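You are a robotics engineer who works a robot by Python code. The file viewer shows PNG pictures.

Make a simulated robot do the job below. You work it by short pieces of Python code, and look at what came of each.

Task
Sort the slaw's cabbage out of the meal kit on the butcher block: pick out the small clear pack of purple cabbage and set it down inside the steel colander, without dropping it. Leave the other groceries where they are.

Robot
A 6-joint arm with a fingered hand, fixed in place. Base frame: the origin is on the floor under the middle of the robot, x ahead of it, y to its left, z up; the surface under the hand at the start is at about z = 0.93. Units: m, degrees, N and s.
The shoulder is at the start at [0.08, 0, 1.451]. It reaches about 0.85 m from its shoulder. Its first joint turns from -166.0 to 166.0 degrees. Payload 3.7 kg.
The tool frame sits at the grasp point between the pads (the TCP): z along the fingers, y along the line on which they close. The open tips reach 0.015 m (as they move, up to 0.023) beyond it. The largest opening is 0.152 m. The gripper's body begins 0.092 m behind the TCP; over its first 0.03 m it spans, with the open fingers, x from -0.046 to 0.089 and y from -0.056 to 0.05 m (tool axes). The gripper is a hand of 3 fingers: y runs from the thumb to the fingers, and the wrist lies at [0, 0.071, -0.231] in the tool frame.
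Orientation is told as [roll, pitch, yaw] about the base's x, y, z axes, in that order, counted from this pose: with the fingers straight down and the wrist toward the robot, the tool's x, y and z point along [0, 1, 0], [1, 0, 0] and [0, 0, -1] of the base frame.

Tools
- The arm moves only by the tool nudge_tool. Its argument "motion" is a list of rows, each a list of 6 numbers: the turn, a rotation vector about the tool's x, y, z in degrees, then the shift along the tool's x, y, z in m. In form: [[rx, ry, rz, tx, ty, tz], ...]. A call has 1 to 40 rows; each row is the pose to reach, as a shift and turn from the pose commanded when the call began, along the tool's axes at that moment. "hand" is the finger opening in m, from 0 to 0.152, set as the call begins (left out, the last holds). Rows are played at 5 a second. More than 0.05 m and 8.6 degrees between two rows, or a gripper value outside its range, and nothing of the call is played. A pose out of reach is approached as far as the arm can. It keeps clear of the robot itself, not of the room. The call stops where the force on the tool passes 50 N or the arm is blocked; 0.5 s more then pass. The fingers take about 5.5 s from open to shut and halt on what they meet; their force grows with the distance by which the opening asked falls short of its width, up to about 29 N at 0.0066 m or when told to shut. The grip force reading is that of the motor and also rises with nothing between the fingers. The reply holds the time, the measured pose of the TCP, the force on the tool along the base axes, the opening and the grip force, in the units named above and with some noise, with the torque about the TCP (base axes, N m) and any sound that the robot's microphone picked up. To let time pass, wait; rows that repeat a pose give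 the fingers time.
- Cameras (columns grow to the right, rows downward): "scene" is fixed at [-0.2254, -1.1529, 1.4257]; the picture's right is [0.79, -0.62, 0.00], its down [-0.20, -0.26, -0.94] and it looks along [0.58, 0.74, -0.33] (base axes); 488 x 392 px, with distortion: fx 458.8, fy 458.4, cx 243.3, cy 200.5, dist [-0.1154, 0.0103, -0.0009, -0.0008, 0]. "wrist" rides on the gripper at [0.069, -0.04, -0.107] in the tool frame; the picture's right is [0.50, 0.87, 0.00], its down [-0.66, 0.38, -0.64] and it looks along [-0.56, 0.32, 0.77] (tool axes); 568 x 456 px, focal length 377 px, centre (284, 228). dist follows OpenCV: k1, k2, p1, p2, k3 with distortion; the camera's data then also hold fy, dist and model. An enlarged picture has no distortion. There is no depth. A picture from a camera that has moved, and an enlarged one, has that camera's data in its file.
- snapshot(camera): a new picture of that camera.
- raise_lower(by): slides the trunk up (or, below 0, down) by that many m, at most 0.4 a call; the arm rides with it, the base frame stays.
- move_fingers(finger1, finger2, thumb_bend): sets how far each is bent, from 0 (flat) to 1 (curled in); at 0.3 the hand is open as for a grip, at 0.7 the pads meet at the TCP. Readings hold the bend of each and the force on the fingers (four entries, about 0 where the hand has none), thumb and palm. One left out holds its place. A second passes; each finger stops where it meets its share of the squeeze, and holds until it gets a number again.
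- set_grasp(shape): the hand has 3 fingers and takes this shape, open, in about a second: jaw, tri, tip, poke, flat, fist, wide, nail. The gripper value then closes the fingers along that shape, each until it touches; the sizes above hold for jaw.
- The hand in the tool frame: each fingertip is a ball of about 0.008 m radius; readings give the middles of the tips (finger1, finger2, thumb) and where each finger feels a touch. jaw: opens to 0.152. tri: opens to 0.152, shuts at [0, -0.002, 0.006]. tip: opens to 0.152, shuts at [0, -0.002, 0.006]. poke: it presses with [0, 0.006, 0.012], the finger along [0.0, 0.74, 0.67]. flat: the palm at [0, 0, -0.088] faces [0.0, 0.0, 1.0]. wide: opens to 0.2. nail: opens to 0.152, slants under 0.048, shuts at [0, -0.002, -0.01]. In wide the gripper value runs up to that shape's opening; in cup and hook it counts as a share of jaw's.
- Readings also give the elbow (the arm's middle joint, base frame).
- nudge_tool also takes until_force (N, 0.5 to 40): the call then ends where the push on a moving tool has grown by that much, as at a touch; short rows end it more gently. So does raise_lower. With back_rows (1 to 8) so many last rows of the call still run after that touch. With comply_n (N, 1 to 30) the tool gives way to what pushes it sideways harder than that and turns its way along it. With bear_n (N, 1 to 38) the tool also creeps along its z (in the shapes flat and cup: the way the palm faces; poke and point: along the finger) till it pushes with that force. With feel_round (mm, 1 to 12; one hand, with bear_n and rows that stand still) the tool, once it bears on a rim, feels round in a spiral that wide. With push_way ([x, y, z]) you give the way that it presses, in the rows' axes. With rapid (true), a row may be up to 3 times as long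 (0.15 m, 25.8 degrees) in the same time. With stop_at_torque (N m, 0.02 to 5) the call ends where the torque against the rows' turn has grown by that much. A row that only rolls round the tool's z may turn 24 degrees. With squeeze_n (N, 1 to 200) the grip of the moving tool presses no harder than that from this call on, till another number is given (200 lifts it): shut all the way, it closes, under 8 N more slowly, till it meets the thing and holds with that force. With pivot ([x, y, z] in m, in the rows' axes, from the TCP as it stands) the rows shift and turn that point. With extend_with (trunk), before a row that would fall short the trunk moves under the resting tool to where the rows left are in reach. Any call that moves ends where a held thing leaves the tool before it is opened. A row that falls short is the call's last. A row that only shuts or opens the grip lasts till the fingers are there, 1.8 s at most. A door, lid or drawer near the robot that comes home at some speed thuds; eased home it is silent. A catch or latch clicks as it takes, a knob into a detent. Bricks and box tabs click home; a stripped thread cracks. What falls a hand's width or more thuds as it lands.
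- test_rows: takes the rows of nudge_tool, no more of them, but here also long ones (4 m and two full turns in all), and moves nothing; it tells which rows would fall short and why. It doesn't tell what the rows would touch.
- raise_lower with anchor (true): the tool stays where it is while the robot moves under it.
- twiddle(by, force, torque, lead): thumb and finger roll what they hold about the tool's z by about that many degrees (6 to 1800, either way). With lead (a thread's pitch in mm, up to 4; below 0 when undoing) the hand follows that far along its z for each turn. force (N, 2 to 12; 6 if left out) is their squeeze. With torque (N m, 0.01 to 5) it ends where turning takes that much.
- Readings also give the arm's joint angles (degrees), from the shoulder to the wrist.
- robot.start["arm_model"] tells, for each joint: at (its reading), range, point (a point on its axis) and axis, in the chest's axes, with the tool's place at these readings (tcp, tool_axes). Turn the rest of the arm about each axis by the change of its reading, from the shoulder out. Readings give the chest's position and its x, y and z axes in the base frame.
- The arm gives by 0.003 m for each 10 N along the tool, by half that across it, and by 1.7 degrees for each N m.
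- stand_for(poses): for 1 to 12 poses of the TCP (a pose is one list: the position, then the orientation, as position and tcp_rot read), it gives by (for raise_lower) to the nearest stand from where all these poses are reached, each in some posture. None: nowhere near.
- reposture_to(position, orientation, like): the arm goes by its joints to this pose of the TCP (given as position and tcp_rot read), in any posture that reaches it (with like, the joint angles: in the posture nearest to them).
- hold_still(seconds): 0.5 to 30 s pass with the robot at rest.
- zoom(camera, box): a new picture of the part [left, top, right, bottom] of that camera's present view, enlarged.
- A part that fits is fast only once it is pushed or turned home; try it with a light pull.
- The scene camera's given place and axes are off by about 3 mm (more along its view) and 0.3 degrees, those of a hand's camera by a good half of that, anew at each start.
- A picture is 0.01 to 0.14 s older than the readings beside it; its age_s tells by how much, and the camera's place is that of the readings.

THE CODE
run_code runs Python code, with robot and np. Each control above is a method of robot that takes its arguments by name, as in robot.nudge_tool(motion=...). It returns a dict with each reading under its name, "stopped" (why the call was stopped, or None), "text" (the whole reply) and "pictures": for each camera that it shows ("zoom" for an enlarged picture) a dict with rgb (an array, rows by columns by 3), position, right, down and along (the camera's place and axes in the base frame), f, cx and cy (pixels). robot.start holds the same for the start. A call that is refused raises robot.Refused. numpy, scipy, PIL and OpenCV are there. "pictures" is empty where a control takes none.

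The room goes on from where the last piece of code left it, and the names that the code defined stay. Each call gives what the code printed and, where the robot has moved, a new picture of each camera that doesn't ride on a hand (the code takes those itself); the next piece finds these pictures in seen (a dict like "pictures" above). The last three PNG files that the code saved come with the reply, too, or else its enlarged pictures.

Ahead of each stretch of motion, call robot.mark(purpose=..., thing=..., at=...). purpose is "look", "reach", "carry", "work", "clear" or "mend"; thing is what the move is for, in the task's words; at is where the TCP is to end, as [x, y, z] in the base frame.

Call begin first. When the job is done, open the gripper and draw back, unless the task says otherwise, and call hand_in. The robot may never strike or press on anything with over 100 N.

Request:
begin()

```text
The code runs in /workdir/runs/start0.
clock: 0.0
position: [-0.0137, -0.5995, 1.3232]
tcp_rot: [0.0, 0.0, 0.0]
force: [-0.2, -0.5, -0.6]
ft_torque: [0.03, 0.01, 0.02]
opening: 0.1517
finger_force: 0.0
shape: jaw
bend: [0.3, 0.3, 0.3]
finger forces: [0.1, 0.0, 0.0, 0.1, 0.0, 0.0]
fingertips: [[0.0735, 0.0415, 0.0063], [-0.0726, 0.0424, 0.0068], [0.0001, -0.0843, 0.0059]]
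joint angles: [92.2, 94.3, 0.0, 12.5, -40.8, -101.4, -102.6]
elbow: [0.0665, -0.3367, 1.5124]
trunk travel left (down, up): [-0.812, 0.028]
chest position: [0.0, -0.0017, 1.452]
chest axes: [[1.0, 0.0, 0.0], [0.0, 1.0, 0.0002], [0.0, -0.0002, 1.0]]
at 0 s; pictures: scene
```

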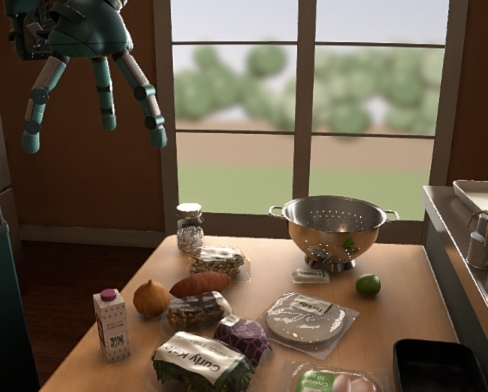

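```python
from PIL import Image
print(robot.start.keys())
print(robot.start['arm_model'])
z=robot.zoom(camera='scene',box=[130,260,330,392])
Image.fromarray(z['pictures']['zoom']['rgb']).save('z1.png')
z2=robot.zoom(camera='scene',box=[60,170,440,392])
Image.fromarray(z2['pictures']['zoom']['rgb']).save('z2.png')
w=robot.snapshot(camera='wrist')
Image.fromarray(w['pictures']['wrist']['rgb']).save('w0.png')
for p in (z['pictures']['zoom'],z2['pictures']['zoom'],w['pictures']['wrist']):
    print({k:(v if k!='rgb' else v.shape) for k,v in p.items()})
```

```text
dict_keys(['stopped', 'text', 'clock', 'position', 'tcp_rot', 'force', 'ft_torque', 'opening', 'finger_force', 'shape', 'bend', 'finger forces', 'fingertips', 'joint angles', 'elbow', 'trunk travel left (down, up)', 'chest position', 'chest axes', 'pictures', 'arm_model'])
{'at': [92.23, 94.32, 0.0, 12.52, -40.84, -101.41, -102.62], 'range': [[-164.0, 164.0], [-66.0, 124.0], [0.0, 0.0], [2.0, 147.0], [-164.0, 164.0], [-115.0, 55.0], [-172.0, 172.0]], 'point': [[0.0801, 0.0003, 0.0983], [0.0801, 0.0003, 0.0001], [0.0761, -0.1017, 0.0078], [0.0669, -0.3371, 0.0608], [0.0634, -0.4273, 0.0515], [0.0567, -0.5975, 0.1032], [0.0118, -0.5976, 0.0495]], 'axis': [[0.0, -0.0002, -1.0], [-0.9992, 0.039, 0.0], [0.0, 0.0, 0.0], [-0.9992, 0.039, 0.0], [-0.0373, -0.9563, 0.29], [-0.7486, 0.219, 0.6258], [-0.6415, -0.0007, -0.7671]], 'slides': [False, False, False, False, False, False, False], 'tcp': [-0.0136, -0.5977, -0.1275], 'tool_axes': [[0.0, 1.0, -0.0009], [1.0, 0.0, 0.0017], [0.0017, -0.0009, -1.0]]}
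{'position': array([-0.2254, -1.1529,  1.4257]), 'right': array([ 0.7853, -0.6192,  0.    ]), 'down': array([-0.205 , -0.26  , -0.9436]), 'along': array([ 0.5842,  0.741 , -0.3311]), 'f': 1088.6, 'cx': 276.3, 'cy': -109.3, 'age_s': 0.022, 'rgb': (392, 488, 3)}
{'position': array([-0.2254, -1.1529,  1.4257]), 'right': array([ 0.7853, -0.6192,  0.    ]), 'down': array([-0.205 , -0.26  , -0.9436]), 'along': array([ 0.5842,  0.741 , -0.3311]), 'f': 563.8, 'cx': 234.5, 'cy': 127.9, 'age_s': 0.022, 'rgb': (392, 488, 3)}
{'position': array([-0.0527, -0.5288,  1.43  ]), 'right': array([8.663e-01, 4.994e-01, 7.000e-04]), 'down': array([ 0.3811, -0.6622,  0.6451]), 'along': array([ 0.3227, -0.5587, -0.764 ]), 'f': 377.1, 'cx': 284.0, 'cy': 228.0, 'age_s': 0.024, 'rgb': (456, 568, 3)}
at 0 s; pictures: z1.png, z2.png, w0.png
```

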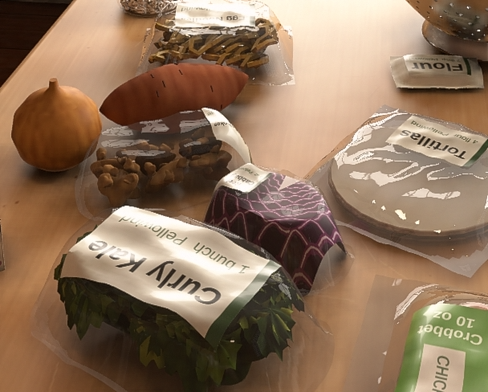

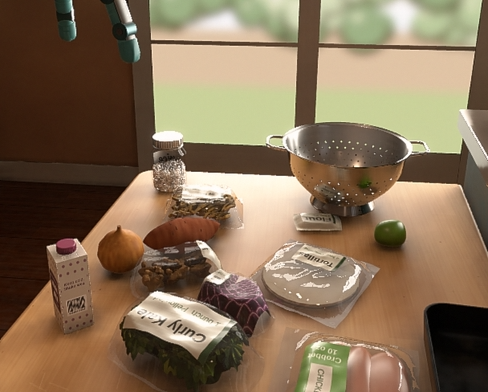

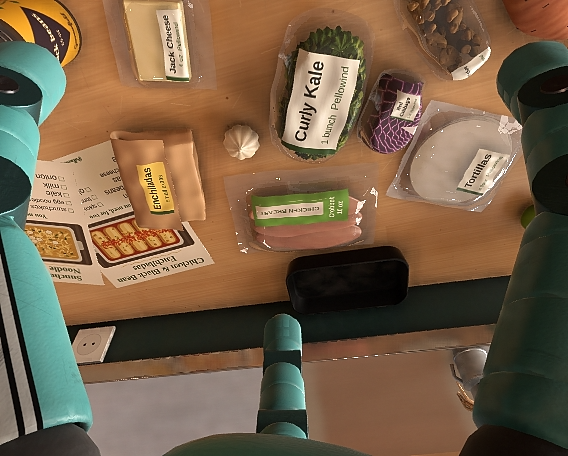

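```python
W0=w['pictures']['wrist']; S0=robot.start['pictures']['scene']
def zoom(cam,box,name,scale=2):
    z=robot.zoom(camera=cam,box=box)['pictures']['zoom']
    im=Image.fromarray(z['rgb']); im=im.resize((im.width*scale,im.height*scale),Image.LANCZOS); im.save(name)
    print(name,{k:(v if k!='rgb' else v.shape) for k,v in z.items()})
    return z
ZW=zoom('wrist',[330,40,470,170],'zw.png')
ZS=zoom('scene',[195,295,295,380],'zs.png')
ZC=zoom('scene',[260,175,410,295],'zc.png')
```

```text
zw.png {'position': array([-0.0527, -0.5288,  1.43  ]), 'right': array([8.663e-01, 4.994e-01, 7.000e-04]), 'down': array([ 0.3811, -0.6622,  0.6451]), 'along': array([ 0.3227, -0.5587, -0.764 ]), 'f': 1322.7, 'cx': -122.9, 'cy': 659.4, 'age_s': 0.024, 'rgb': (456, 568, 3)}
zs.png {'position': array([-0.2254, -1.1529,  1.4257]), 'right': array([ 0.7853, -0.6192,  0.    ]), 'down': array([-0.205 , -0.26  , -0.9436]), 'along': array([ 0.5842,  0.741 , -0.3311]), 'f': 2033.5, 'cx': 235.9, 'cy': -421.8, 'age_s': 0.022, 'rgb': (392, 488, 3)}
zc.png {'position': array([-0.2254, -1.1529,  1.4257]), 'right': array([ 0.7853, -0.6192,  0.    ]), 'down': array([-0.205 , -0.26  , -0.9436]), 'along': array([ 0.5842,  0.741 , -0.3311]), 'f': 1455.8, 'cx': -53.1, 'cy': 83.3, 'age_s': 0.022, 'rgb': (392, 488, 3)}
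at 0 s; pictures: zw.png, zs.png, zc.png
```

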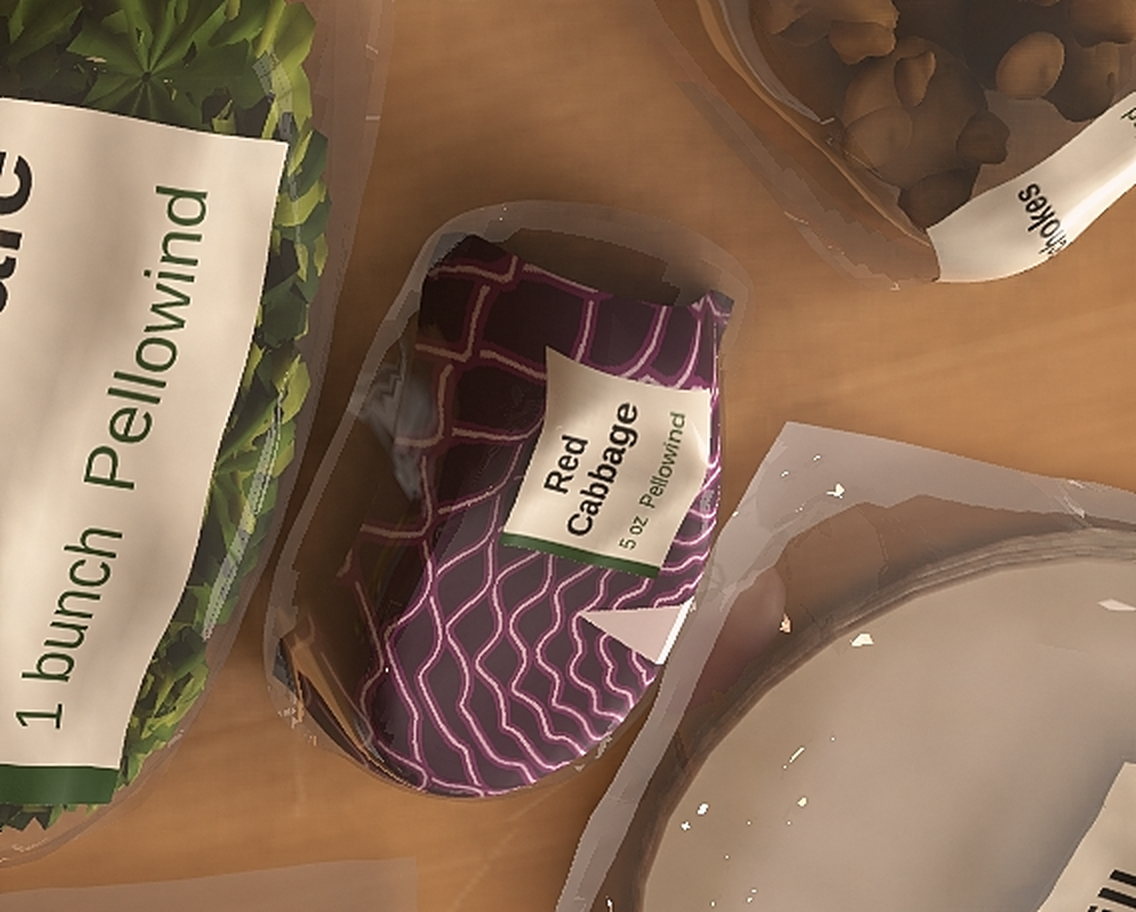

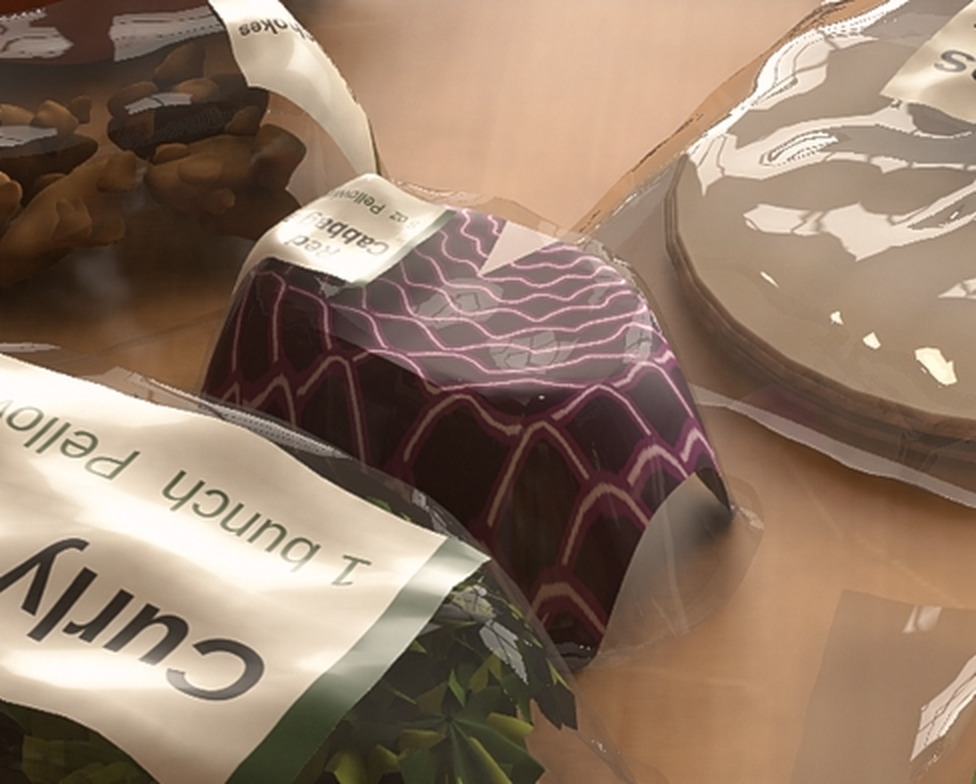

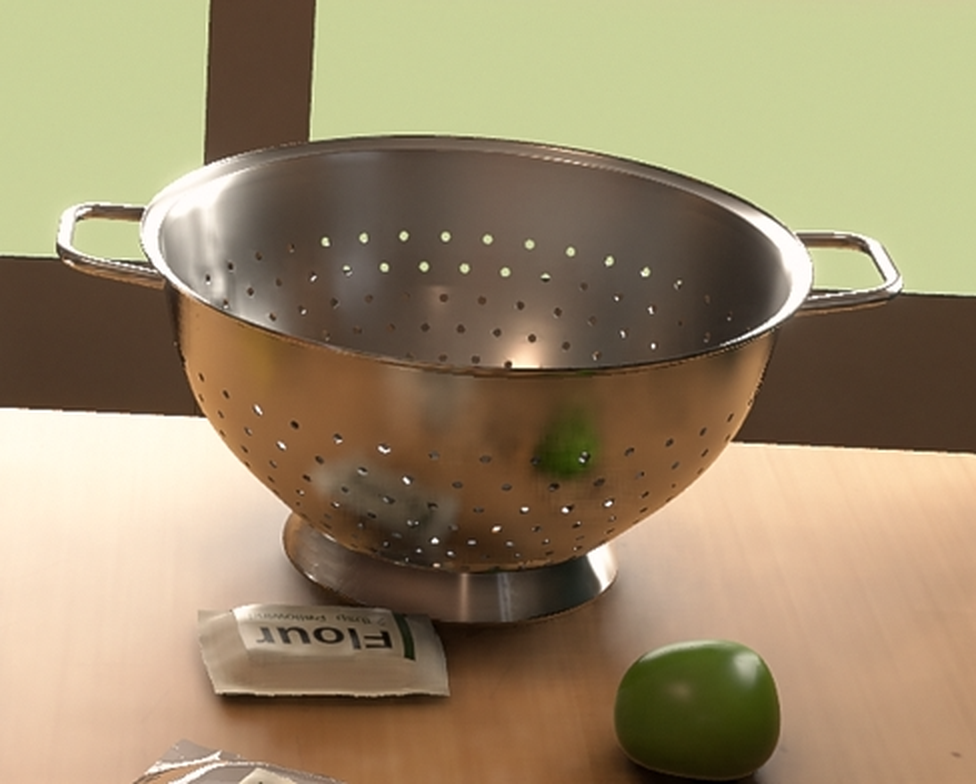

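```python
def ray(p,u,v,s=2):
    u=(u+0.5)/s-0.5; v=(v+0.5)/s-0.5
    d=p['along']+p['right']*(u-p['cx'])/p['f']+p['down']*(v-p['cy'])/p['f']
    return np.array(p['position']),d/np.linalg.norm(d)
def tri(*rs):
    A=np.zeros((3,3));b=np.zeros(3)
    for o,d in rs:
        M=np.eye(3)-np.outer(d,d);A+=M;b+=M@o
    x=np.linalg.solve(A,b)
    return x,max(np.linalg.norm(np.cross(x-o,d)) for o,d in rs)
def onz(r,z):
    o,d=r; return o+d*(z-o[2])/d[2]
def proj(p,x,s=2):
    d=np.array(x)-p['position']; zz=d@p['along']
    return ((p['cx']+p['f']*(d@p['right'])/zz+0.5)*s-0.5,(p['cy']+p['f']*(d@p['down'])/zz+0.5)*s-0.5)
np.set_printoptions(precision=4,suppress=True)
for n,a,b in [('lab gl',(503,546),(366,286)),('lab gr',(657,578),(458,212)),('lab tl',(547,347),(250,255)),('lab tr',(711,391),(372,174)),('core',(577,613),(480,275)),('kale',(113,803),(490,560)),('choke',(927,230),(245,85)),('chick',(413,858),(843,590))]:
    print(n,*tri(ray(ZW,*a),ray(ZS,*b)))
print('outline at table')
for a in [(470,235),(430,270),(730,300),(750,290),(510,200),(430,230),(350,400),(268,600),(275,700),(340,575),(420,790),(787,422),(560,900),(380,110),(300,480),(220,700),(900,290),(660,20)]:
    print(a,onz(ray(ZW,*a),0.93),onz(ray(ZW,*a),0.94))
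for a in [(580,668),(735,515),(765,520),(740,600),(200,400)]:
    print('s',a,onz(ray(ZS,*a),0.93))
from scipy.optimize import least_squares
rim=[(141,228),(160,192),(210,163),(310,141),(420,134),(520,140),(620,156),(720,186),(790,226),(814,270),(795,315),(720,352),(620,370),(520,374),(420,368),(320,348),(220,315),(165,280)]
foot=[(283,540),(295,572),(340,600),(450,623),(520,622),(580,608),(618,572)]
for z in (0.925,0.93,0.935):
    P=np.array([onz(ray(ZC,*a),z)[:2] for a in foot])
    r=least_squares(lambda q:np.linalg.norm(P-q[:2],axis=1)-q[2],[*P.mean(0),0.05]);print('foot',z,r.x,np.abs(r.fun).max())
for z in (1.04,1.05,1.06,1.07,1.08,1.09):
    P=np.array([onz(ray(ZC,*a),z)[:2] for a in rim])
    r=least_squares(lambda q:np.linalg.norm(P-q[:2],axis=1)-q[2],[*P.mean(0),0.1]);print('rim',z,r.x,np.abs(r.fun).max())
```

```text
lab gl [ 0.1612 -0.6342  0.9774] 0.0027923387902724947
lab gr [ 0.1898 -0.6252  0.9768] 0.0026253212318925775
lab tl [ 0.1514 -0.6052  0.9701] 0.0008865347793732267
lab tr [ 0.1841 -0.5976  0.9693] 0.002957641808606168
core [ 0.1843 -0.6388  0.9722] 0.002503024857000276
kale [ 0.1297 -0.711   0.979 ] 0.002820762289440936
choke [ 0.1885 -0.5568  0.9719] 0.0031314207658476355
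chick [ 0.2135 -0.7096  0.9303] 0.0025595854302380367
outline at table
(470, 235) [ 0.1422 -0.6028  0.93  ] [ 0.1383 -0.6014  0.94  ]
(430, 270) [ 0.1398 -0.6114  0.93  ] [ 0.136  -0.6098  0.94  ]
(730, 300) [ 0.1919 -0.5878  0.93  ] [ 0.187  -0.5866  0.94  ]
(750, 290) [ 0.1938 -0.5846  0.93  ] [ 0.1889 -0.5834  0.94  ]
(510, 200) [ 0.1445 -0.5944  0.93  ] [ 0.1405 -0.593   0.94  ]
(430, 230) [ 0.1352 -0.6058  0.93  ] [ 0.1315 -0.6043  0.94  ]
(350, 400) [ 0.1422 -0.6382  0.93  ] [ 0.1383 -0.636   0.94  ]
(268, 600) [ 0.1534 -0.6788  0.93  ] [ 0.1493 -0.6758  0.94  ]
(275, 700) [ 0.168  -0.6957  0.93  ] [ 0.1636 -0.6924  0.94  ]
(340, 575) [ 0.1626 -0.6673  0.93  ] [ 0.1583 -0.6645  0.94  ]
(420, 790) [ 0.2073 -0.6971  0.93  ] [ 0.2021 -0.6938  0.94  ]
(787, 422) [ 0.2178 -0.5996  0.93  ] [ 0.2124 -0.5982  0.94  ]
(560, 900) [ 0.251 -0.703  0.93 ] [ 0.2449 -0.6995  0.94  ]
(380, 110) [ 0.1141 -0.5939  0.93  ] [ 0.1108 -0.5926  0.94  ]
(300, 480) [ 0.1437 -0.6556  0.93  ] [ 0.1397 -0.6531  0.94  ]
(220, 700) [ 0.1582 -0.7014  0.93  ] [ 0.154 -0.698  0.94 ]
(900, 290) [ 0.2181 -0.5706  0.93  ] [ 0.2126 -0.5698  0.94  ]
(660, 20) [ 0.1472 -0.5577  0.93  ] [ 0.1432 -0.5572  0.94  ]
s (580, 668) [ 0.1591 -0.6962  0.93  ]
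s (735, 515) [ 0.2091 -0.6818  0.93  ]
s (765, 520) [ 0.2126 -0.6863  0.93  ]
s (740, 600) [ 0.1938 -0.7003  0.93  ]
s (200, 400) [ 0.1498 -0.5904  0.93  ]
foot 0.925 [ 0.5544 -0.5023  0.0631] 0.0012919402488937304
foot 0.93 [ 0.5466 -0.5088  0.0625] 0.0012790389081586973
foot 0.935 [ 0.5388 -0.5153  0.0619] 0.001266137568807682
rim 1.04 [ 0.5725 -0.4884  0.1243] 0.001563653581340585
rim 1.05 [ 0.5518 -0.5056  0.1211] 0.0015231129133622123
rim 1.06 [ 0.5311 -0.5228  0.1178] 0.0014825722454825524
rim 1.07 [ 0.5104 -0.5401  0.1146] 0.0014420315773152614
rim 1.08 [ 0.4897 -0.5573  0.1114] 0.0014014909092357197
rim 1.09 [ 0.469  -0.5745  0.1082] 0.0013609502412744584
at 0 s; pictures: none, as the robot has not moved
```

```python
import cv2
from scipy.spatial.transform import Rotation as Rot, Slerp
ZW2=robot.zoom(camera='wrist',box=[270,10,510,210])['pictures']['zoom']
def ortho(p,z,x0=0.06,x1=0.30,y0=-0.76,y1=-0.52,res=0.0003):
    xs=np.arange(x0,x1,res);ys=np.arange(y1,y0,-res)
    X,Y=np.meshgrid(xs,ys);D=np.stack([X,Y,np.full_like(X,z)],-1)-p['position']
    zz=D@p['along'];U=p['cx']+p['f']*(D@p['right'])/zz;V=p['cy']+p['f']*(D@p['down'])/zz
    im=cv2.remap(p['rgb'],U.astype('f4'),V.astype('f4'),cv2.INTER_CUBIC)
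    f=lambda x,y:(int(round((x-x0)/res)),int(round((y1-y)/res)))
    for x in np.arange(np.ceil(x0/0.02)*0.02,x1,0.02):
        cv2.putText(im,'%.2f'%x,(f(x,y1)[0]-15,12),0,0.4,(255,255,255))
        for y in np.arange(np.ceil(y0/0.02)*0.02,y1,0.02):
            cv2.circle(im,f(x,y),1,(255,255,255),-1); cv2.putText(im,'%.2f'%y,(0,f(x,y)[1]+4),0,0.4,(255,255,255))
    return im,f
im,f=ortho(ZW2,0.932)
top=[onz(ray(ZS,*a),0.973) for a in [(250,262),(330,335),(430,385),(530,397),(620,380),(655,335),(640,290),(600,255),(560,235),(500,215),(400,180)]]
print(np.array(top))
for t in top: cv2.circle(im,f(*t[:2]),3,(0,255,255),-1)
for a in [(580,668),(735,515),(765,520),(740,600)]:
    cv2.circle(im,f(*onz(ray(ZS,*a),0.932)[:2]),3,(255,255,0),-1)
Image.fromarray(im).save('o1.png')
im,f=ortho(ZW2,0.973)
for t in top: cv2.circle(im,f(*t[:2]),3,(0,255,255),-1)
Image.fromarray(im).save('o2.png')
for yaw in (11,71,101,131):
    print(yaw,robot.stand_for(poses=[[0.175,-0.642,1.04,0,0,yaw],[0.175,-0.642,0.955,0,0,yaw],[0.175,-0.642,1.11,0,0,yaw]])['text'])
for yaw in (71,101,131):
    print(yaw,robot.stand_for(poses=[[0.547,-0.509,1.11,0,0,yaw],[0.547,-0.509,0.98,0,0,yaw]])['text'])
```

```text
[[ 0.1488 -0.6103  0.973 ]
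 [ 0.1471 -0.6381  0.973 ]
 [ 0.1524 -0.6613  0.973 ]
 [ 0.1644 -0.6752  0.973 ]
 [ 0.1803 -0.6815  0.973 ]
 [ 0.1941 -0.6752  0.973 ]
 [ 0.201  -0.6628  0.973 ]
 [ 0.2023 -0.6496  0.973 ]
 [ 0.2005 -0.6398  0.973 ]
 [ 0.1956 -0.6275  0.973 ]
 [ 0.1876 -0.6061  0.973 ]]
11 by: None
71 by: None
101 by: None
131 by: None
71 by: None
101 by: None
131 by: None
at 0 s; pictures: scene, o1.png, o2.png
```

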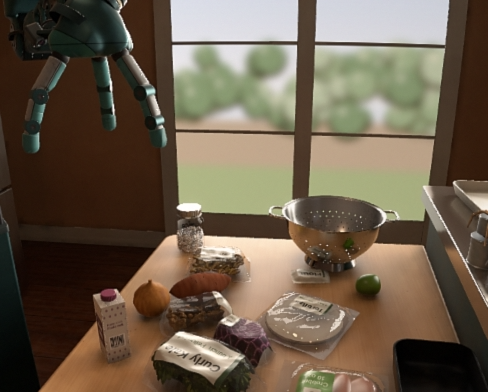

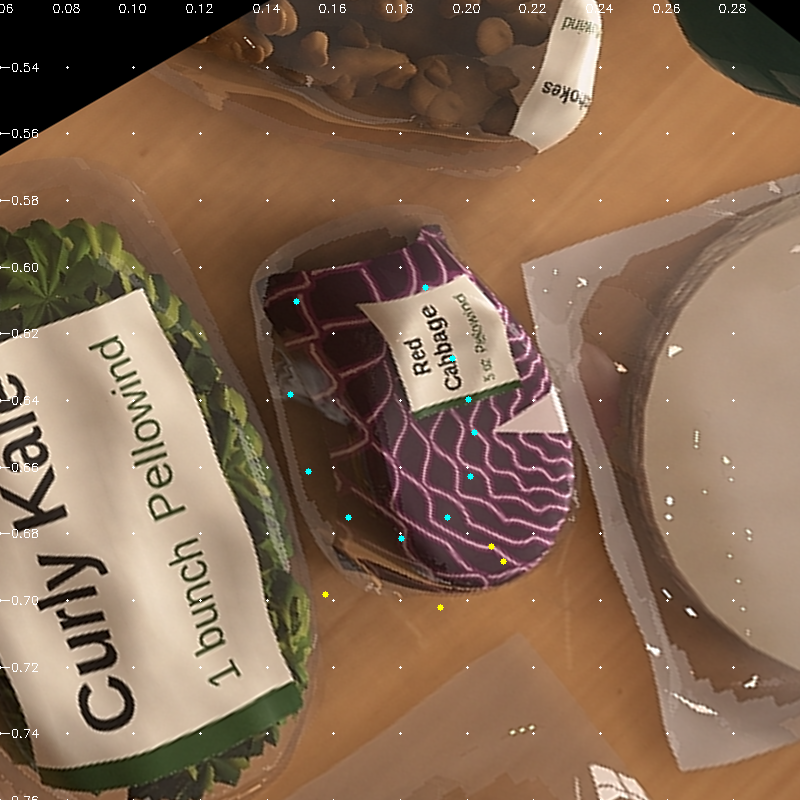

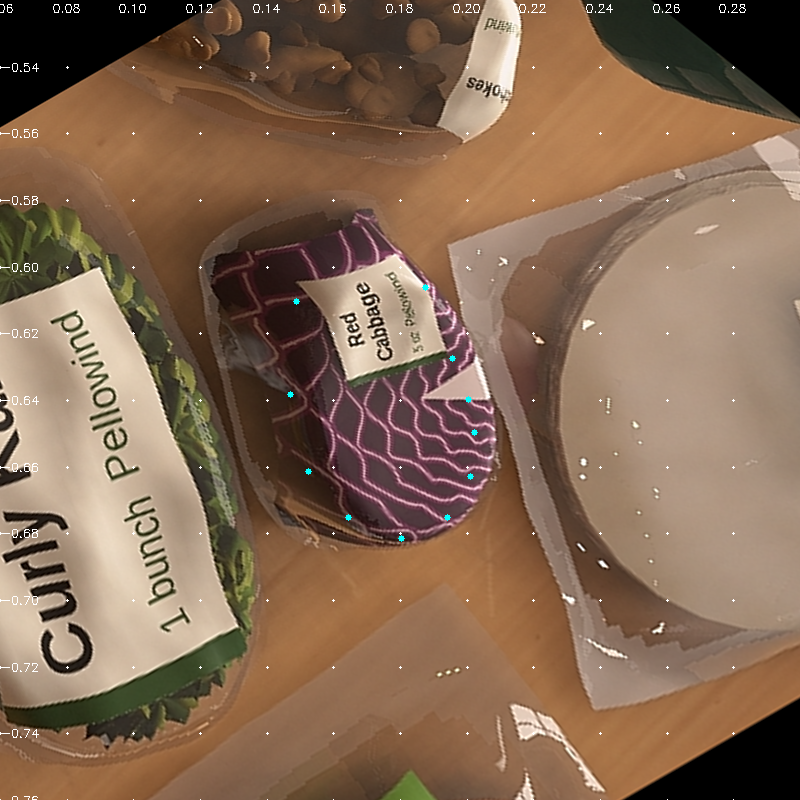

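```python
AM=robot.start['arm_model']
q0=np.array(AM['at']);PT=np.array(AM['point']);AX=np.array(AM['axis']);RG=np.array(AM['range'])
idx=[0,1,3,4,5,6]
R0=np.array([[0,1,0],[1,0,0],[0,0,-1.]]).T
def fk(q,cz=1.452,pts=False):
    R=np.eye(3);t=np.zeros(3);P=[]
    for i in idx:
        P.append(R@PT[i]+t)
        Ri=Rot.from_rotvec(AX[i]/np.linalg.norm(AX[i])*np.radians(q[i]-q0[i])).as_matrix()
        t=t+R@(PT[i]-Ri@PT[i]);R=R@Ri
    c=np.array([0,-0.0017,cz])
    out=(R@np.array(AM['tcp'])+t+c,R@np.array(AM['tool_axes']).T)
    return out+(np.array(P)+c,) if pts else out
def RM(rpy): return Rot.from_euler('xyz',rpy,degrees=True).as_matrix()@R0
def RPY(R): return Rot.from_matrix(R@R0.T).as_euler('xyz',degrees=True)
def ik(p,R,cz=None,qi=None,czi=1.3):
    qi=q0 if qi is None else np.array(qi)
    def un(x):
        q=np.zeros(7);q[idx]=x[:6];return q,(x[6] if cz is None else cz)
    def res(x):
        a,B=fk(*un(x));return np.r_[a-p,0.2*Rot.from_matrix(B@R.T).as_rotvec()]
    lo=list(RG[idx,0]);hi=list(RG[idx,1]);x=list(np.clip(qi[idx],RG[idx,0]+.01,RG[idx,1]-.01));sc=[50]*6
    if cz is None: lo+=[0.64];hi+=[1.48];x+=[czi];sc+=[1]
    r=least_squares(res,x,bounds=(lo,hi),x_scale=sc)
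    return *un(r.x),np.linalg.norm(r.fun)
print(fk(q0,pts=True))
print('upper',np.linalg.norm(PT[3]-PT[1]),'fore',np.linalg.norm(PT[5]-PT[3]))
for e in (2,5,12,20,30,45,60):
    q=q0.copy();q[3]=e;P=fk(q,pts=True)[2];print(e,np.linalg.norm(P[4]-P[1]))
rng=np.random.default_rng(0)
for p in ([0.175,-0.642,0.955],[0.547,-0.509,0.98]):
  for yaw in range(-169,192,30):
    best=[]
    for k in range(4):
        qi=q0.copy()
        if k: qi[4:]=rng.uniform(RG[4:,0],RG[4:,1])
        best.append(ik(np.array(p),RM([0,0,yaw]),qi=qi))
    b=min(best,key=lambda b:round(b[2],4));print(p,yaw,b[0].round(0),round(b[1],3),round(b[2],4))
```

```text
(array([-0.0136, -0.5994,  1.3245]), array([[ 0.    ,  1.    ,  0.0017],
       [ 1.    ,  0.    , -0.0009],
       [-0.0009,  0.0017, -1.    ]]), array([[ 0.0801, -0.0014,  1.5503],
       [ 0.0801, -0.0014,  1.4521],
       [ 0.0669, -0.3388,  1.5128],
       [ 0.0634, -0.429 ,  1.5035],
       [ 0.0567, -0.5992,  1.5552],
       [ 0.0118, -0.5993,  1.5015]]))
upper 0.3430706778493318 fore 0.26402643807012965
2 0.6041100941546172
5 0.6054676323681559
12 0.6070480150565302
20 0.6061283716692155
30 0.600899068984011
45 0.5846551037324922
60 0.5586057833624598
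[0.175, -0.642, 0.955] -169 [ 88.  84.   0.  13.  40. -95.  86.] 1.185 0.0302
[0.175, -0.642, 0.955] -139 [  87.   84.    0.   13.   34. -109.   60.] 1.189 0.0519
[0.175, -0.642, 0.955] -109 [  84.   84.    0.   10.   18. -115.   29.] 1.209 0.0671
[0.175, -0.642, 0.955] -79 [  81.   84.    0.    8.   -2. -115.   -3.] 1.223 0.0726
[0.175, -0.642, 0.955] -49 [  78.   84.    0.   11.  -22. -115.  -35.] 1.203 0.0651
[0.175, -0.642, 0.955] -19 [  76.   84.    0.   13.  -35. -107.  -64.] 1.188 0.0486
[0.175, -0.642, 0.955] 11 [ 75.  84.   0.  13. -40. -93. -90.] 1.185 0.0263
[0.175, -0.642, 0.955] 41 [  76.   84.    0.   13.  -36.  -78. -116.] 1.185 0.0034
[0.175, -0.642, 0.955] 71 [  78.   75.    0.    2.  -28.  -45. -135.] 1.333 0.0
[0.175, -0.642, 0.955] 101 [ 82.  71.   0.   2.   6. -33. 172.] 1.368 0.0045
[0.175, -0.642, 0.955] 131 [  85.   71.    0.   11. -151.   52.  -48.] 1.331 0.0
[0.175, -0.642, 0.955] 161 [ 87.  84.   0.  13.  37. -81. 111.] 1.185 0.0071
[0.175, -0.642, 0.955] 191 [ 88.  84.   0.  13.  40. -95.  86.] 1.185 0.0302
[0.547, -0.509, 0.98] -169 [ 53.  84.   0.  13.  36. -73. 113.] 1.205 0.0311
[0.547, -0.509, 0.98] -139 [ 53.  84.   0.  13.  40. -88.  87.] 1.207 0.0538
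[0.547, -0.509, 0.98] -109 [  52.   84.    0.   13.   34. -101.   62.] 1.212 0.076
[0.547, -0.509, 0.98] -79 [  50.   84.    0.   13.   21. -112.   34.] 1.217 0.0921
[0.547, -0.509, 0.98] -49 [  48.   84.    0.   13.    1. -115.    2.] 1.224 0.0985
[0.547, -0.509, 0.98] -19 [  45.   84.    0.   13.  -19. -112.  -30.] 1.218 0.0934
[0.547, -0.509, 0.98] 11 [  43.   84.    0.   13.  -33. -103.  -59.] 1.212 0.0781
[0.547, -0.509, 0.98] 41 [ 42.  84.   0.  13. -40. -89. -84.] 1.207 0.0564
[0.547, -0.509, 0.98] 71 [  42.   84.    0.   13.  -37.  -75. -110.] 1.205 0.0335
[0.547, -0.509, 0.98] 101 [  44.   84.    0.   13.  -24.  -62. -140.] 1.207 0.0153
[0.547, -0.509, 0.98] 131 [  46.   84.    0.    6.   -6.  -48. -172.] 1.244 0.0152
[0.547, -0.509, 0.98] 161 [ 50.  84.   0.  13.  22. -61. 144.] 1.207 0.0139
[0.547, -0.509, 0.98] 191 [ 53.  84.   0.  13.  36. -73. 113.] 1.205 0.0311
at 0 s; pictures: none, as the robot has not moved
```

```python
def lean(p,yaw,a):
    d=np.array([p[0]-0.08,p[1],0]);d/=np.linalg.norm(d)
    ax=np.cross([0,0,-1],d)
    return Rot.from_rotvec(ax*np.radians(a)).as_matrix()@RM([0,0,yaw])
print(robot.stand_for(poses=[[*robot.start['position'],0,0,0]]))
for p,yaws,angs in (([0.175,-0.642,0.955],(11,71,101,131),(0,4,8,12,16,20)),([0.547,-0.509,0.98],(41,71,101,131),(5,10,15,20,25))):
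  for yaw in yaws:
    for a in angs:
        R=lean(p,yaw,a); s=robot.stand_for(poses=[[*p,*map(float,RPY(R))]])
        by=s.get('by')
        print(p,yaw,a,s['text'], ik(np.array(p),R,cz=1.452+by,qi=[70,80,0,40,-30,-60,-120]) if by is not None else '')
```

```text
{'stopped': None, 'text': 'by: None', 'by': None, 'pictures': {}}
[0.175, -0.642, 0.955] 11 0 by: None 
[0.175, -0.642, 0.955] 11 4 by: None 
[0.175, -0.642, 0.955] 11 8 by: None 
[0.175, -0.642, 0.955] 11 12 by: None 
[0.175, -0.642, 0.955] 11 16 by: None 
[0.175, -0.642, 0.955] 11 20 by: -0.3 (array([  74.4453,   68.5382,    0.    ,   53.8493,  -43.4531, -101.8567,
        -95.4431]), 1.152, np.float64(1.8489157219129162e-09))
[0.175, -0.642, 0.955] 71 0 by: None 
[0.175, -0.642, 0.955] 71 4 by: -0.2 (array([  78.2789,   60.469 ,    0.    ,   51.6549,  -20.2349,  -73.32  ,
       -149.6412]), 1.252, np.float64(4.288674361292732e-09))
[0.175, -0.642, 0.955] 71 8 by: -0.2 (array([  78.1864,   56.3336,    0.    ,   59.4688,  -20.5159,  -73.0214,
       -149.5368]), 1.252, np.float64(3.116631514110978e-11))
[0.175, -0.642, 0.955] 71 12 by: -0.3 (array([  78.0917,   62.0914,    0.    ,   68.5887,  -19.965 ,  -83.2201,
       -153.4293]), 1.152, np.float64(7.70084253083705e-10))
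[0.175, -0.642, 0.955] 71 16 by: -0.3 (array([  77.9951,   58.8251,    0.    ,   74.422 ,  -20.2658,  -81.8498,
       -153.0231]), 1.152, np.float64(2.781152489696285e-08))
[0.175, -0.642, 0.955] 71 20 by: -0.3 (array([  77.8973,   55.7222,    0.    ,   79.5357,  -20.6102,  -79.956 ,
       -152.4239]), 1.152, np.float64(5.7681947133534545e-09))
[0.175, -0.642, 0.955] 101 0 by: None 
[0.175, -0.642, 0.955] 101 4 by: None 
[0.175, -0.642, 0.955] 101 8 by: None 
[0.175, -0.642, 0.955] 101 12 by: None 
[0.175, -0.642, 0.955] 101 16 by: None 
[0.175, -0.642, 0.955] 101 20 by: None 
[0.175, -0.642, 0.955] 131 0 by: None 
[0.175, -0.642, 0.955] 131 4 by: -0.3 (array([  74.0903,   91.0047,    0.    ,    2.    ,  -16.228 ,  -53.6922,
       -172.    ]), 1.152, np.float64(0.12574591849194322))
[0.175, -0.642, 0.955] 131 8 by: -0.2 (array([  73.41  ,   79.9702,    0.    ,    2.    ,  -21.6857,  -39.8765,
       -172.    ]), 1.252, np.float64(0.11576457237262733))
[0.175, -0.642, 0.955] 131 12 by: -0.3 (array([  73.3086,   90.1621,    0.    ,    2.    ,  -19.7401,  -49.4636,
       -172.    ]), 1.152, np.float64(0.12683717543200726))
[0.175, -0.642, 0.955] 131 16 by: -0.3 (array([  72.9922,   89.6973,    0.    ,    2.    ,  -21.4425,  -47.2727,
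       -172.    ]), 1.152, np.float64(0.12830607544042946))
[0.175, -0.642, 0.955] 131 20 by: -0.3 (array([  72.7291,   89.2042,    0.    ,    2.    ,  -23.1069,  -45.0177,
       -172.    ]), 1.152, np.float64(0.13037257824955265))
[0.547, -0.509, 0.98] 41 5 by: None 
[0.547, -0.509, 0.98] 41 10 by: None 
[0.547, -0.509, 0.98] 41 15 by: None 
[0.547, -0.509, 0.98] 41 20 by: None 
[0.547, -0.509, 0.98] 41 25 by: None 
[0.547, -0.509, 0.98] 71 5 by: None 
[0.547, -0.509, 0.98] 71 10 by: None 
[0.547, -0.509, 0.98] 71 15 by: None 
[0.547, -0.509, 0.98] 71 20 by: None 
[0.547, -0.509, 0.98] 71 25 by: -0.2 (array([  41.0472,   58.9032,    0.    ,   53.82  ,  -40.8295,  -74.0562,
       -106.2919]), 1.252, np.float64(6.30672634671287e-15))
[0.547, -0.509, 0.98] 101 5 by: None 
[0.547, -0.509, 0.98] 101 10 by: None 
[0.547, -0.509, 0.98] 101 15 by: -0.3 (array([  43.6592,   71.0732,    0.    ,   51.759 ,  -23.4548,  -74.5326,
       -145.6076]), 1.152, np.float64(4.14929825940146e-10))
[0.547, -0.509, 0.98] 101 20 by: -0.2 (array([  43.5378,   56.7045,    0.    ,   58.9896,  -25.7336,  -63.4731,
       -140.2671]), 1.252, np.float64(6.84480353912844e-14))
[0.547, -0.509, 0.98] 101 25 by: -0.3 (array([  43.4182,   61.6051,    0.    ,   68.7498,  -24.3861,  -72.2028,
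       -144.7728]), 1.152, np.float64(1.5627115706511192e-10))
[0.547, -0.509, 0.98] 131 5 by: None 
[0.547, -0.509, 0.98] 131 10 by: None 
[0.547, -0.509, 0.98] 131 15 by: None 
[0.547, -0.509, 0.98] 131 20 by: None 
[0.547, -0.509, 0.98] 131 25 by: None
at 0 s; pictures: scene
```

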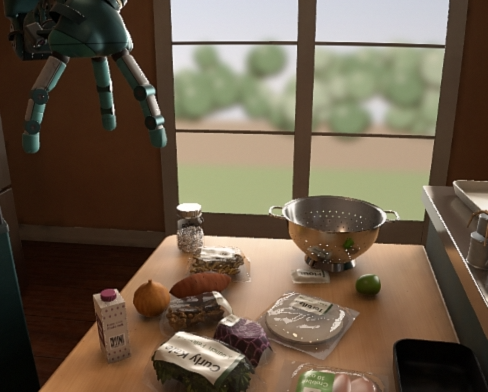

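```python
Z2=z2['pictures']['zoom']
b=onz(ray(Z2,75,325,1),0.93);print('carton base',b)
o,d=ray(Z2,65,240,1);t=np.linalg.norm((b-o)[:2])/np.linalg.norm(d[:2]);print('carton top',o+t*d)
G=np.array([0.176,-0.640,0.955]);RGs=lean(G,76,8)
PRE=G-RGs[:,2]*0.09
def ease(n): 
    s=np.arange(1,n+1)/n; return s*s*(3-2*s)
def bez(P,s):
    P=[np.array(p,float) for p in P]
    while len(P)>1: P=[a*(1-s)+b*s for a,b in zip(P[:-1],P[1:])]
    return P[0]
def path(P,Ra,Rb,n):
    sl=Slerp([0,1],Rot.from_matrix([Ra,Rb]))
    return [(bez(P,s),sl(min(s,1)).as_matrix()) for s in ease(n)]
def rows(p,R,poses):
    return [[*map(float,Rot.from_matrix(R.T@B).as_rotvec(degrees=True)),*map(float,R.T@(a-p))] for a,B in poses]
def check(poses,cz,q):
    for a,B in poses:
        q=np.array(q,float);q[3]=max(q[3],25)
        q,_,e=ik(a,B,cz=cz,qi=q);print(a,RPY(B).round(1),q.round(0),round(e,4))
    return q
p1=np.array([-0.0137,-0.5995,1.133])
q=check(path([p1,[0.12,-0.60,1.13],PRE],RM([0,0,0]),RGs,15),1.262,q0)
q=check([(G,RGs)],1.262,q)
Rc=Rot.from_euler('z',30,degrees=True).as_matrix()@RGs
q=check([(G+[0,0.01,0.16],RGs),(np.array([0.545,-0.508,1.11]),Rc),(np.array([0.545,-0.508,0.98]),Rc)],1.262,q)
```

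```text
carton base [-0.0076 -0.534   0.93  ]
carton top [-0.0081 -0.5338  1.0589]
[-0.0103 -0.5995  1.1329] [-0.1  0.1  1. ] [  92.   90.    0.   22.  -42. -105. -107.] 0.0
[-0.0009 -0.5996  1.1325] [-0.4  0.2  3.7] [  91.   87.    0.   30.  -42. -107. -111.] 0.0
[ 0.0132 -0.5999  1.1315] [-0.7  0.5  7.9] [  90.   83.    0.   38.  -43. -108. -116.] 0.0
[ 0.0308 -0.6005  1.1294] [-1.2  0.9 13.3] [  88.   80.    0.   44.  -42. -108. -120.] 0.0
[ 0.0503 -0.6016  1.1259] [-1.7  1.4 19.7] [  86.   77.    0.   50.  -41. -107. -125.] 0.0
[ 0.0706 -0.6032  1.1206] [-2.2  2.  26.7] [  84.   75.    0.   55.  -40. -106. -130.] 0.0
[ 0.0905 -0.6054  1.1135] [-2.6  2.8 34.1] [  82.   72.    0.   59.  -38. -104. -134.] 0.0
[ 0.1093 -0.6082  1.1046] [-3.   3.6 41.7] [  81.   70.    0.   63.  -35. -101. -139.] 0.0
[ 0.1262 -0.6115  1.0943] [-3.2  4.4 49.1] [  80.   68.    0.   66.  -31.  -98. -143.] 0.0
[ 0.1407 -0.6151  1.0831] [-3.3  5.2 56.1] [  79.   66.    0.   68.  -28.  -95. -147.] 0.0
[ 0.1527 -0.6188  1.0717] [-3.3  5.9 62.5] [  79.   64.    0.   69.  -25.  -92. -150.] 0.0
[ 0.162  -0.6222  1.0611] [-3.3  6.5 67.9] [  79.   62.    0.   69.  -21.  -89. -154.] 0.0
[ 0.1687 -0.625   1.0523] [-3.2  7.  72.1] [  79.   61.    0.   70.  -19.  -87. -156.] 0.0
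[ 0.1727 -0.6269  1.0463] [-3.1  7.3 74.8] [  79.   60.    0.   70.  -17.  -85. -158.] 0.0
[ 0.1741 -0.6276  1.0441] [-3.1  7.4 75.8] [  79.   60.    0.   70.  -16.  -85. -159.] 0.0
[ 0.176 -0.64   0.955] [-3.1  7.4 75.8] [  79.   55.    0.   61.  -17.  -71. -155.] 0.0
[ 0.176 -0.63   1.115] [-3.1  7.4 75.8] [  78.   69.    0.   66.  -16.  -90. -160.] 0.0
[ 0.545 -0.508  1.11 ] [ -3.1   7.4 105.8] [  44.   82.    0.   34.  -20.  -72. -151.] 0.0
[ 0.545 -0.508  0.98 ] [ -3.1   7.4 105.8] [  44.   69.    0.   34.  -22.  -61. -146.] 0.0
at 0 s; pictures: none, as the robot has not moved
```

```python
robot.mark(purpose='reach',thing='pack of purple cabbage',at=[float(x) for x in G])
r=robot.raise_lower(by=-0.185);print(r['text'])
def cur(r): return np.array(r['position']),RM(r['tcp_rot'])
p,R=cur(r)
m=rows(p,R,path([p,[0.12,-0.60,p[2]],PRE],R,RGs,15))
t=robot.test_rows(motion=m);print(t)
```

```text
clock: 2.6
position: [-0.0143, -0.5996, 1.1386]
tcp_rot: [0.0, 0.0, 0.0]
force: [0.5, 0.6, 0.2]
ft_torque: [0.0, 0.01, -0.01]
opening: 0.1517
finger_force: 0.2
shape: jaw
bend: [0.3, 0.3, 0.3]
finger forces: [0.1, 0.0, 0.1, 0.0, 0.0, 0.1]
fingertips: [[0.0735, 0.0415, 0.0063], [-0.0726, 0.0424, 0.0068], [0.0001, -0.0843, 0.0059]]
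joint angles: [92.2, 94.2, 0.0, 12.8, -40.9, -101.5, -102.7]
elbow: [0.0689, -0.3381, 1.3289]
trunk travel left (down, up): [-0.627, 0.213]
chest position: [0.0003, 0.0001, 1.2666]
chest axes: [[1.0, 0.0, 0.0001], [0.0, 1.0, 0.0001], [-0.0001, -0.0001, 1.0]]
{'stopped': None, 'text': 'every row is in reach\nfingertips at the last pose, as now bent (base frame): [[0.115, -0.569, 1.029], [0.256, -0.604, 1.037], [0.155, -0.708, 1.049]]', 'every row is in reach': '', 'fingertips at the last pose, as now bent (base frame)': [[0.115, -0.569, 1.029], [0.256, -0.604, 1.037], [0.155, -0.708, 1.049]], 'pictures': {}}
at 3 s; pictures: scene
```

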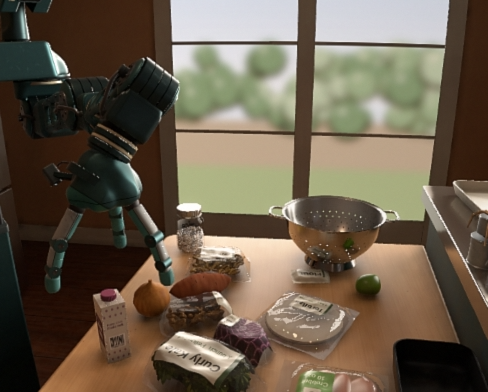

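```python
W1=robot.snapshot(camera='wrist')['pictures']['wrist'];Image.fromarray(W1['rgb']).resize((1136,912),Image.LANCZOS).save('w1.png')
r=robot.nudge_tool(motion=m,hand=0.122);print(r['text'])
W2=robot.snapshot(camera='wrist')['pictures']['wrist'];Image.fromarray(W2['rgb']).resize((1136,912),Image.LANCZOS).save('w2.png')
im,f=ortho(W2,0.932);Image.fromarray(im).save('o1.png')
```

```text
clock: 6.0
position: [0.1756, -0.6261, 1.0453]
tcp_rot: [-3.4, 7.5, 75.7]
force: [0.1, 0.1, 0.2]
ft_torque: [0.01, 0.01, 0.0]
opening: 0.1204
finger_force: 0.1
shape: jaw
bend: [0.38, 0.38, 0.39]
finger forces: [0.1, 0.1, 0.0, 0.0, 0.0, 0.0]
fingertips: [[0.0594, 0.0348, 0.0056], [-0.0599, 0.0355, 0.0057], [-0.001, -0.0696, 0.0056]]
joint angles: [78.4, 59.8, 0.0, 69.6, -16.4, -84.4, -158.2]
elbow: [0.143, -0.3043, 1.1242]
joints allow a turn about the tool's z of: [70.0, -10.0]
trunk travel left (down, up): [-0.627, 0.213]
chest position: [0.0001, -0.0002, 1.2666]
chest axes: [[1.0, 0.0, 0.0001], [0.0, 1.0, 0.0002], [-0.0001, -0.0002, 1.0]]
at 6 s; pictures: scene, w1.png, w2.png, o1.png
```

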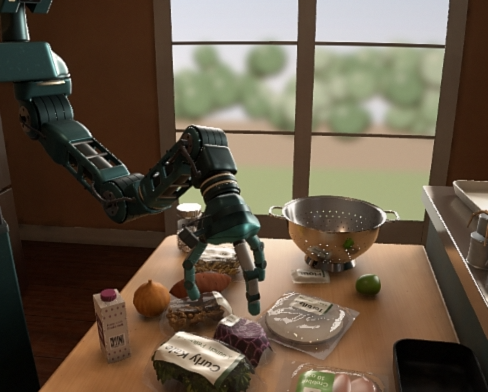

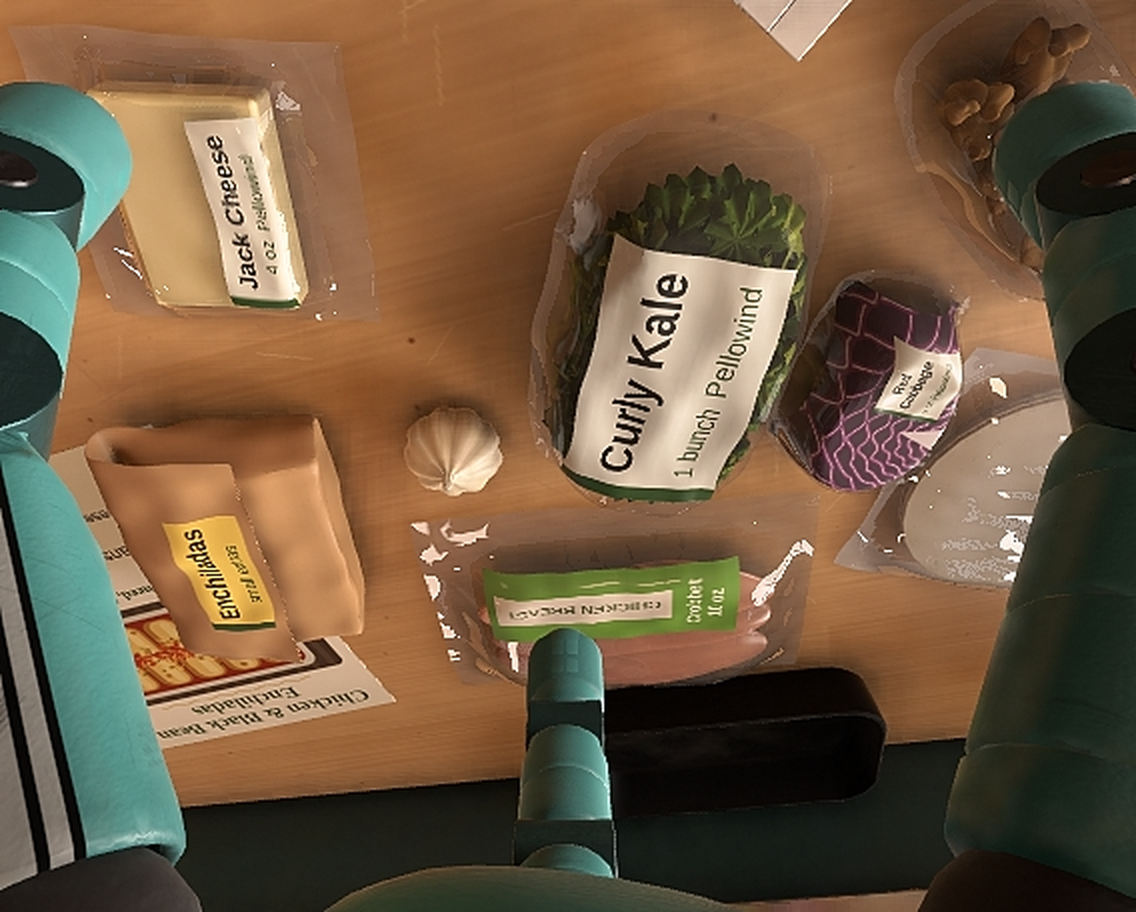

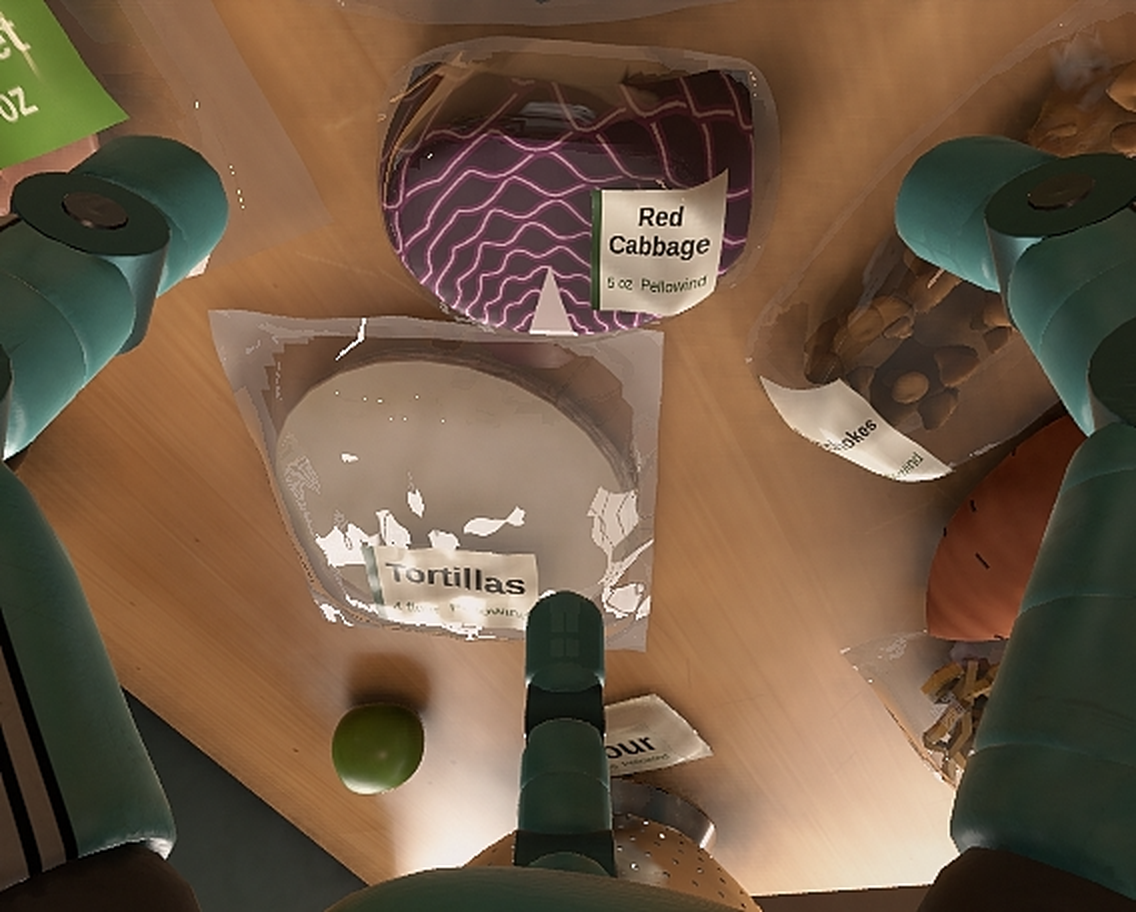

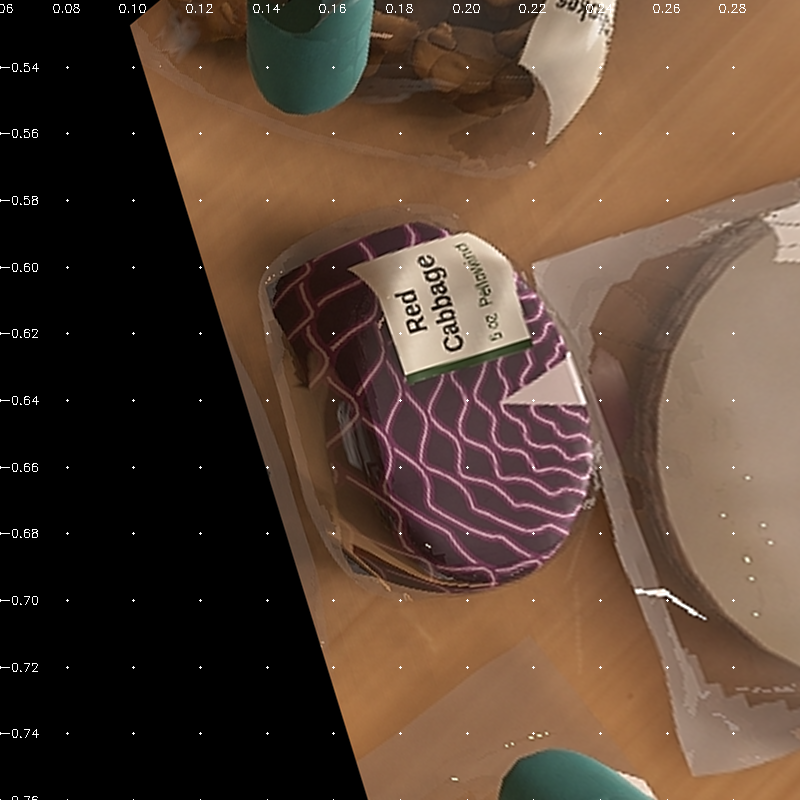

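```python
for n,a,b,c in [('lab gl',(503,546),(876,408),(591,189)),('lab gr',(657,578),(936,430),(591,309)),('lab tl',(547,347),(895,337),(727,169)),('core',(577,613),(905,435),(549,266))]:
    print(n,*tri(ray(ZW,*a),ray(W1,*b),ray(W2,*c)))
print('tort',*tri(ray(ZW,787,422),ray(W1,975,348),ray(W2,663,333)))
print('chick',*tri(ray(ZW,413,858),ray(W1,818,493),ray(W2,331,224)))
print('kale lab',*tri(ray(ZW,113,803),ray(W1,712,499),ray(ZS,490,560)))
for n,a,b in [('lab gl',(591,189),(366,286)),('lab gr',(591,309),(458,212)),('core',(549,266),(480,275)),('chick',(331,224),(843,590))]:
    print(n,*tri(ray(W2,*a),ray(ZS,*b)))
print('lime',*tri(ray(W2,378,748),ray(ZC,697,711)))
tips=np.array(r['fingertips'])
G=np.array([0.178,-0.639,0.955]);RGs=lean(G,78,6)
T=G+tips@RGs.T;print(T)
ims=[]
for P_,z in ((W1,0.95),(ZW2,0.95),(W2,0.95)):
    im,f=ortho(P_,z,x0=0.1,x1=0.27,y0=-0.75,y1=-0.54,res=0.00035)
    for t in T:
        cv2.circle(im,f(*t[:2]),int(0.009/0.00035),(0,255,255),1);cv2.line(im,f(*t[:2]),f(*G[:2]),(0,255,255),1)
    ims.append(im)
Image.fromarray(np.hstack(ims)).save('o1.png')
ZS2=zoom('scene',[160,230,330,392],'zs.png')
ZW3=zoom('wrist',[170,0,410,190],'zw.png')
```

```text
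lab gl [ 0.1655 -0.6347  0.9761] 0.0012802297870878195
lab gr [ 0.1896 -0.6254  0.9853] 0.0017014152141364097
lab tl [ 0.1534 -0.6057  0.9662] 0.0011665872366378512
core [ 0.1861 -0.6384  0.9778] 0.0017305431507546871
tort [ 0.2176 -0.5995  0.9327] 0.0017359334971498196
chick [ 0.2174 -0.7108  0.932 ] 0.0021564860534804982
kale lab [ 0.1307 -0.711   0.9801] 0.004195762095901398
lab gl [ 0.1622 -0.6339  0.9764] 0.003208703072410529
lab gr [ 0.1913 -0.6249  0.9765] 0.0036793825397154274
core [ 0.1859 -0.6385  0.9719] 0.0036225050139802924
chick [ 0.2155 -0.7097  0.9309] 0.0045148116610050845
lime [ 0.4994 -0.6574  0.9488] 0.004654636771769578
[[ 0.1273 -0.5935  0.9438]
 [ 0.2441 -0.6174  0.9481]
 [ 0.1645 -0.7075  0.9563]]
zs.png {'position': array([-0.2254, -1.1529,  1.4257]), 'right': array([ 0.7853, -0.6192,  0.    ]), 'down': array([-0.205 , -0.26  , -0.9436]), 'along': array([ 0.5842,  0.741 , -0.3311]), 'f': 1073.4, 'cx': 239.5, 'cy': -69.2, 'age_s': 0.029, 'rgb': (392, 488, 3)}
zw.png {'position': array([ 0.0989, -0.6335,  1.1519]), 'right': array([-0.2718,  0.9519, -0.1413]), 'down': array([0.7192, 0.2985, 0.6275]), 'along': array([ 0.6395,  0.0689, -0.7658]), 'f': 892.5, 'cx': 269.8, 'cy': 539.6, 'age_s': 0.031, 'rgb': (456, 568, 3)}
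at 6 s; pictures: o1.png, zs.png, zw.png
```

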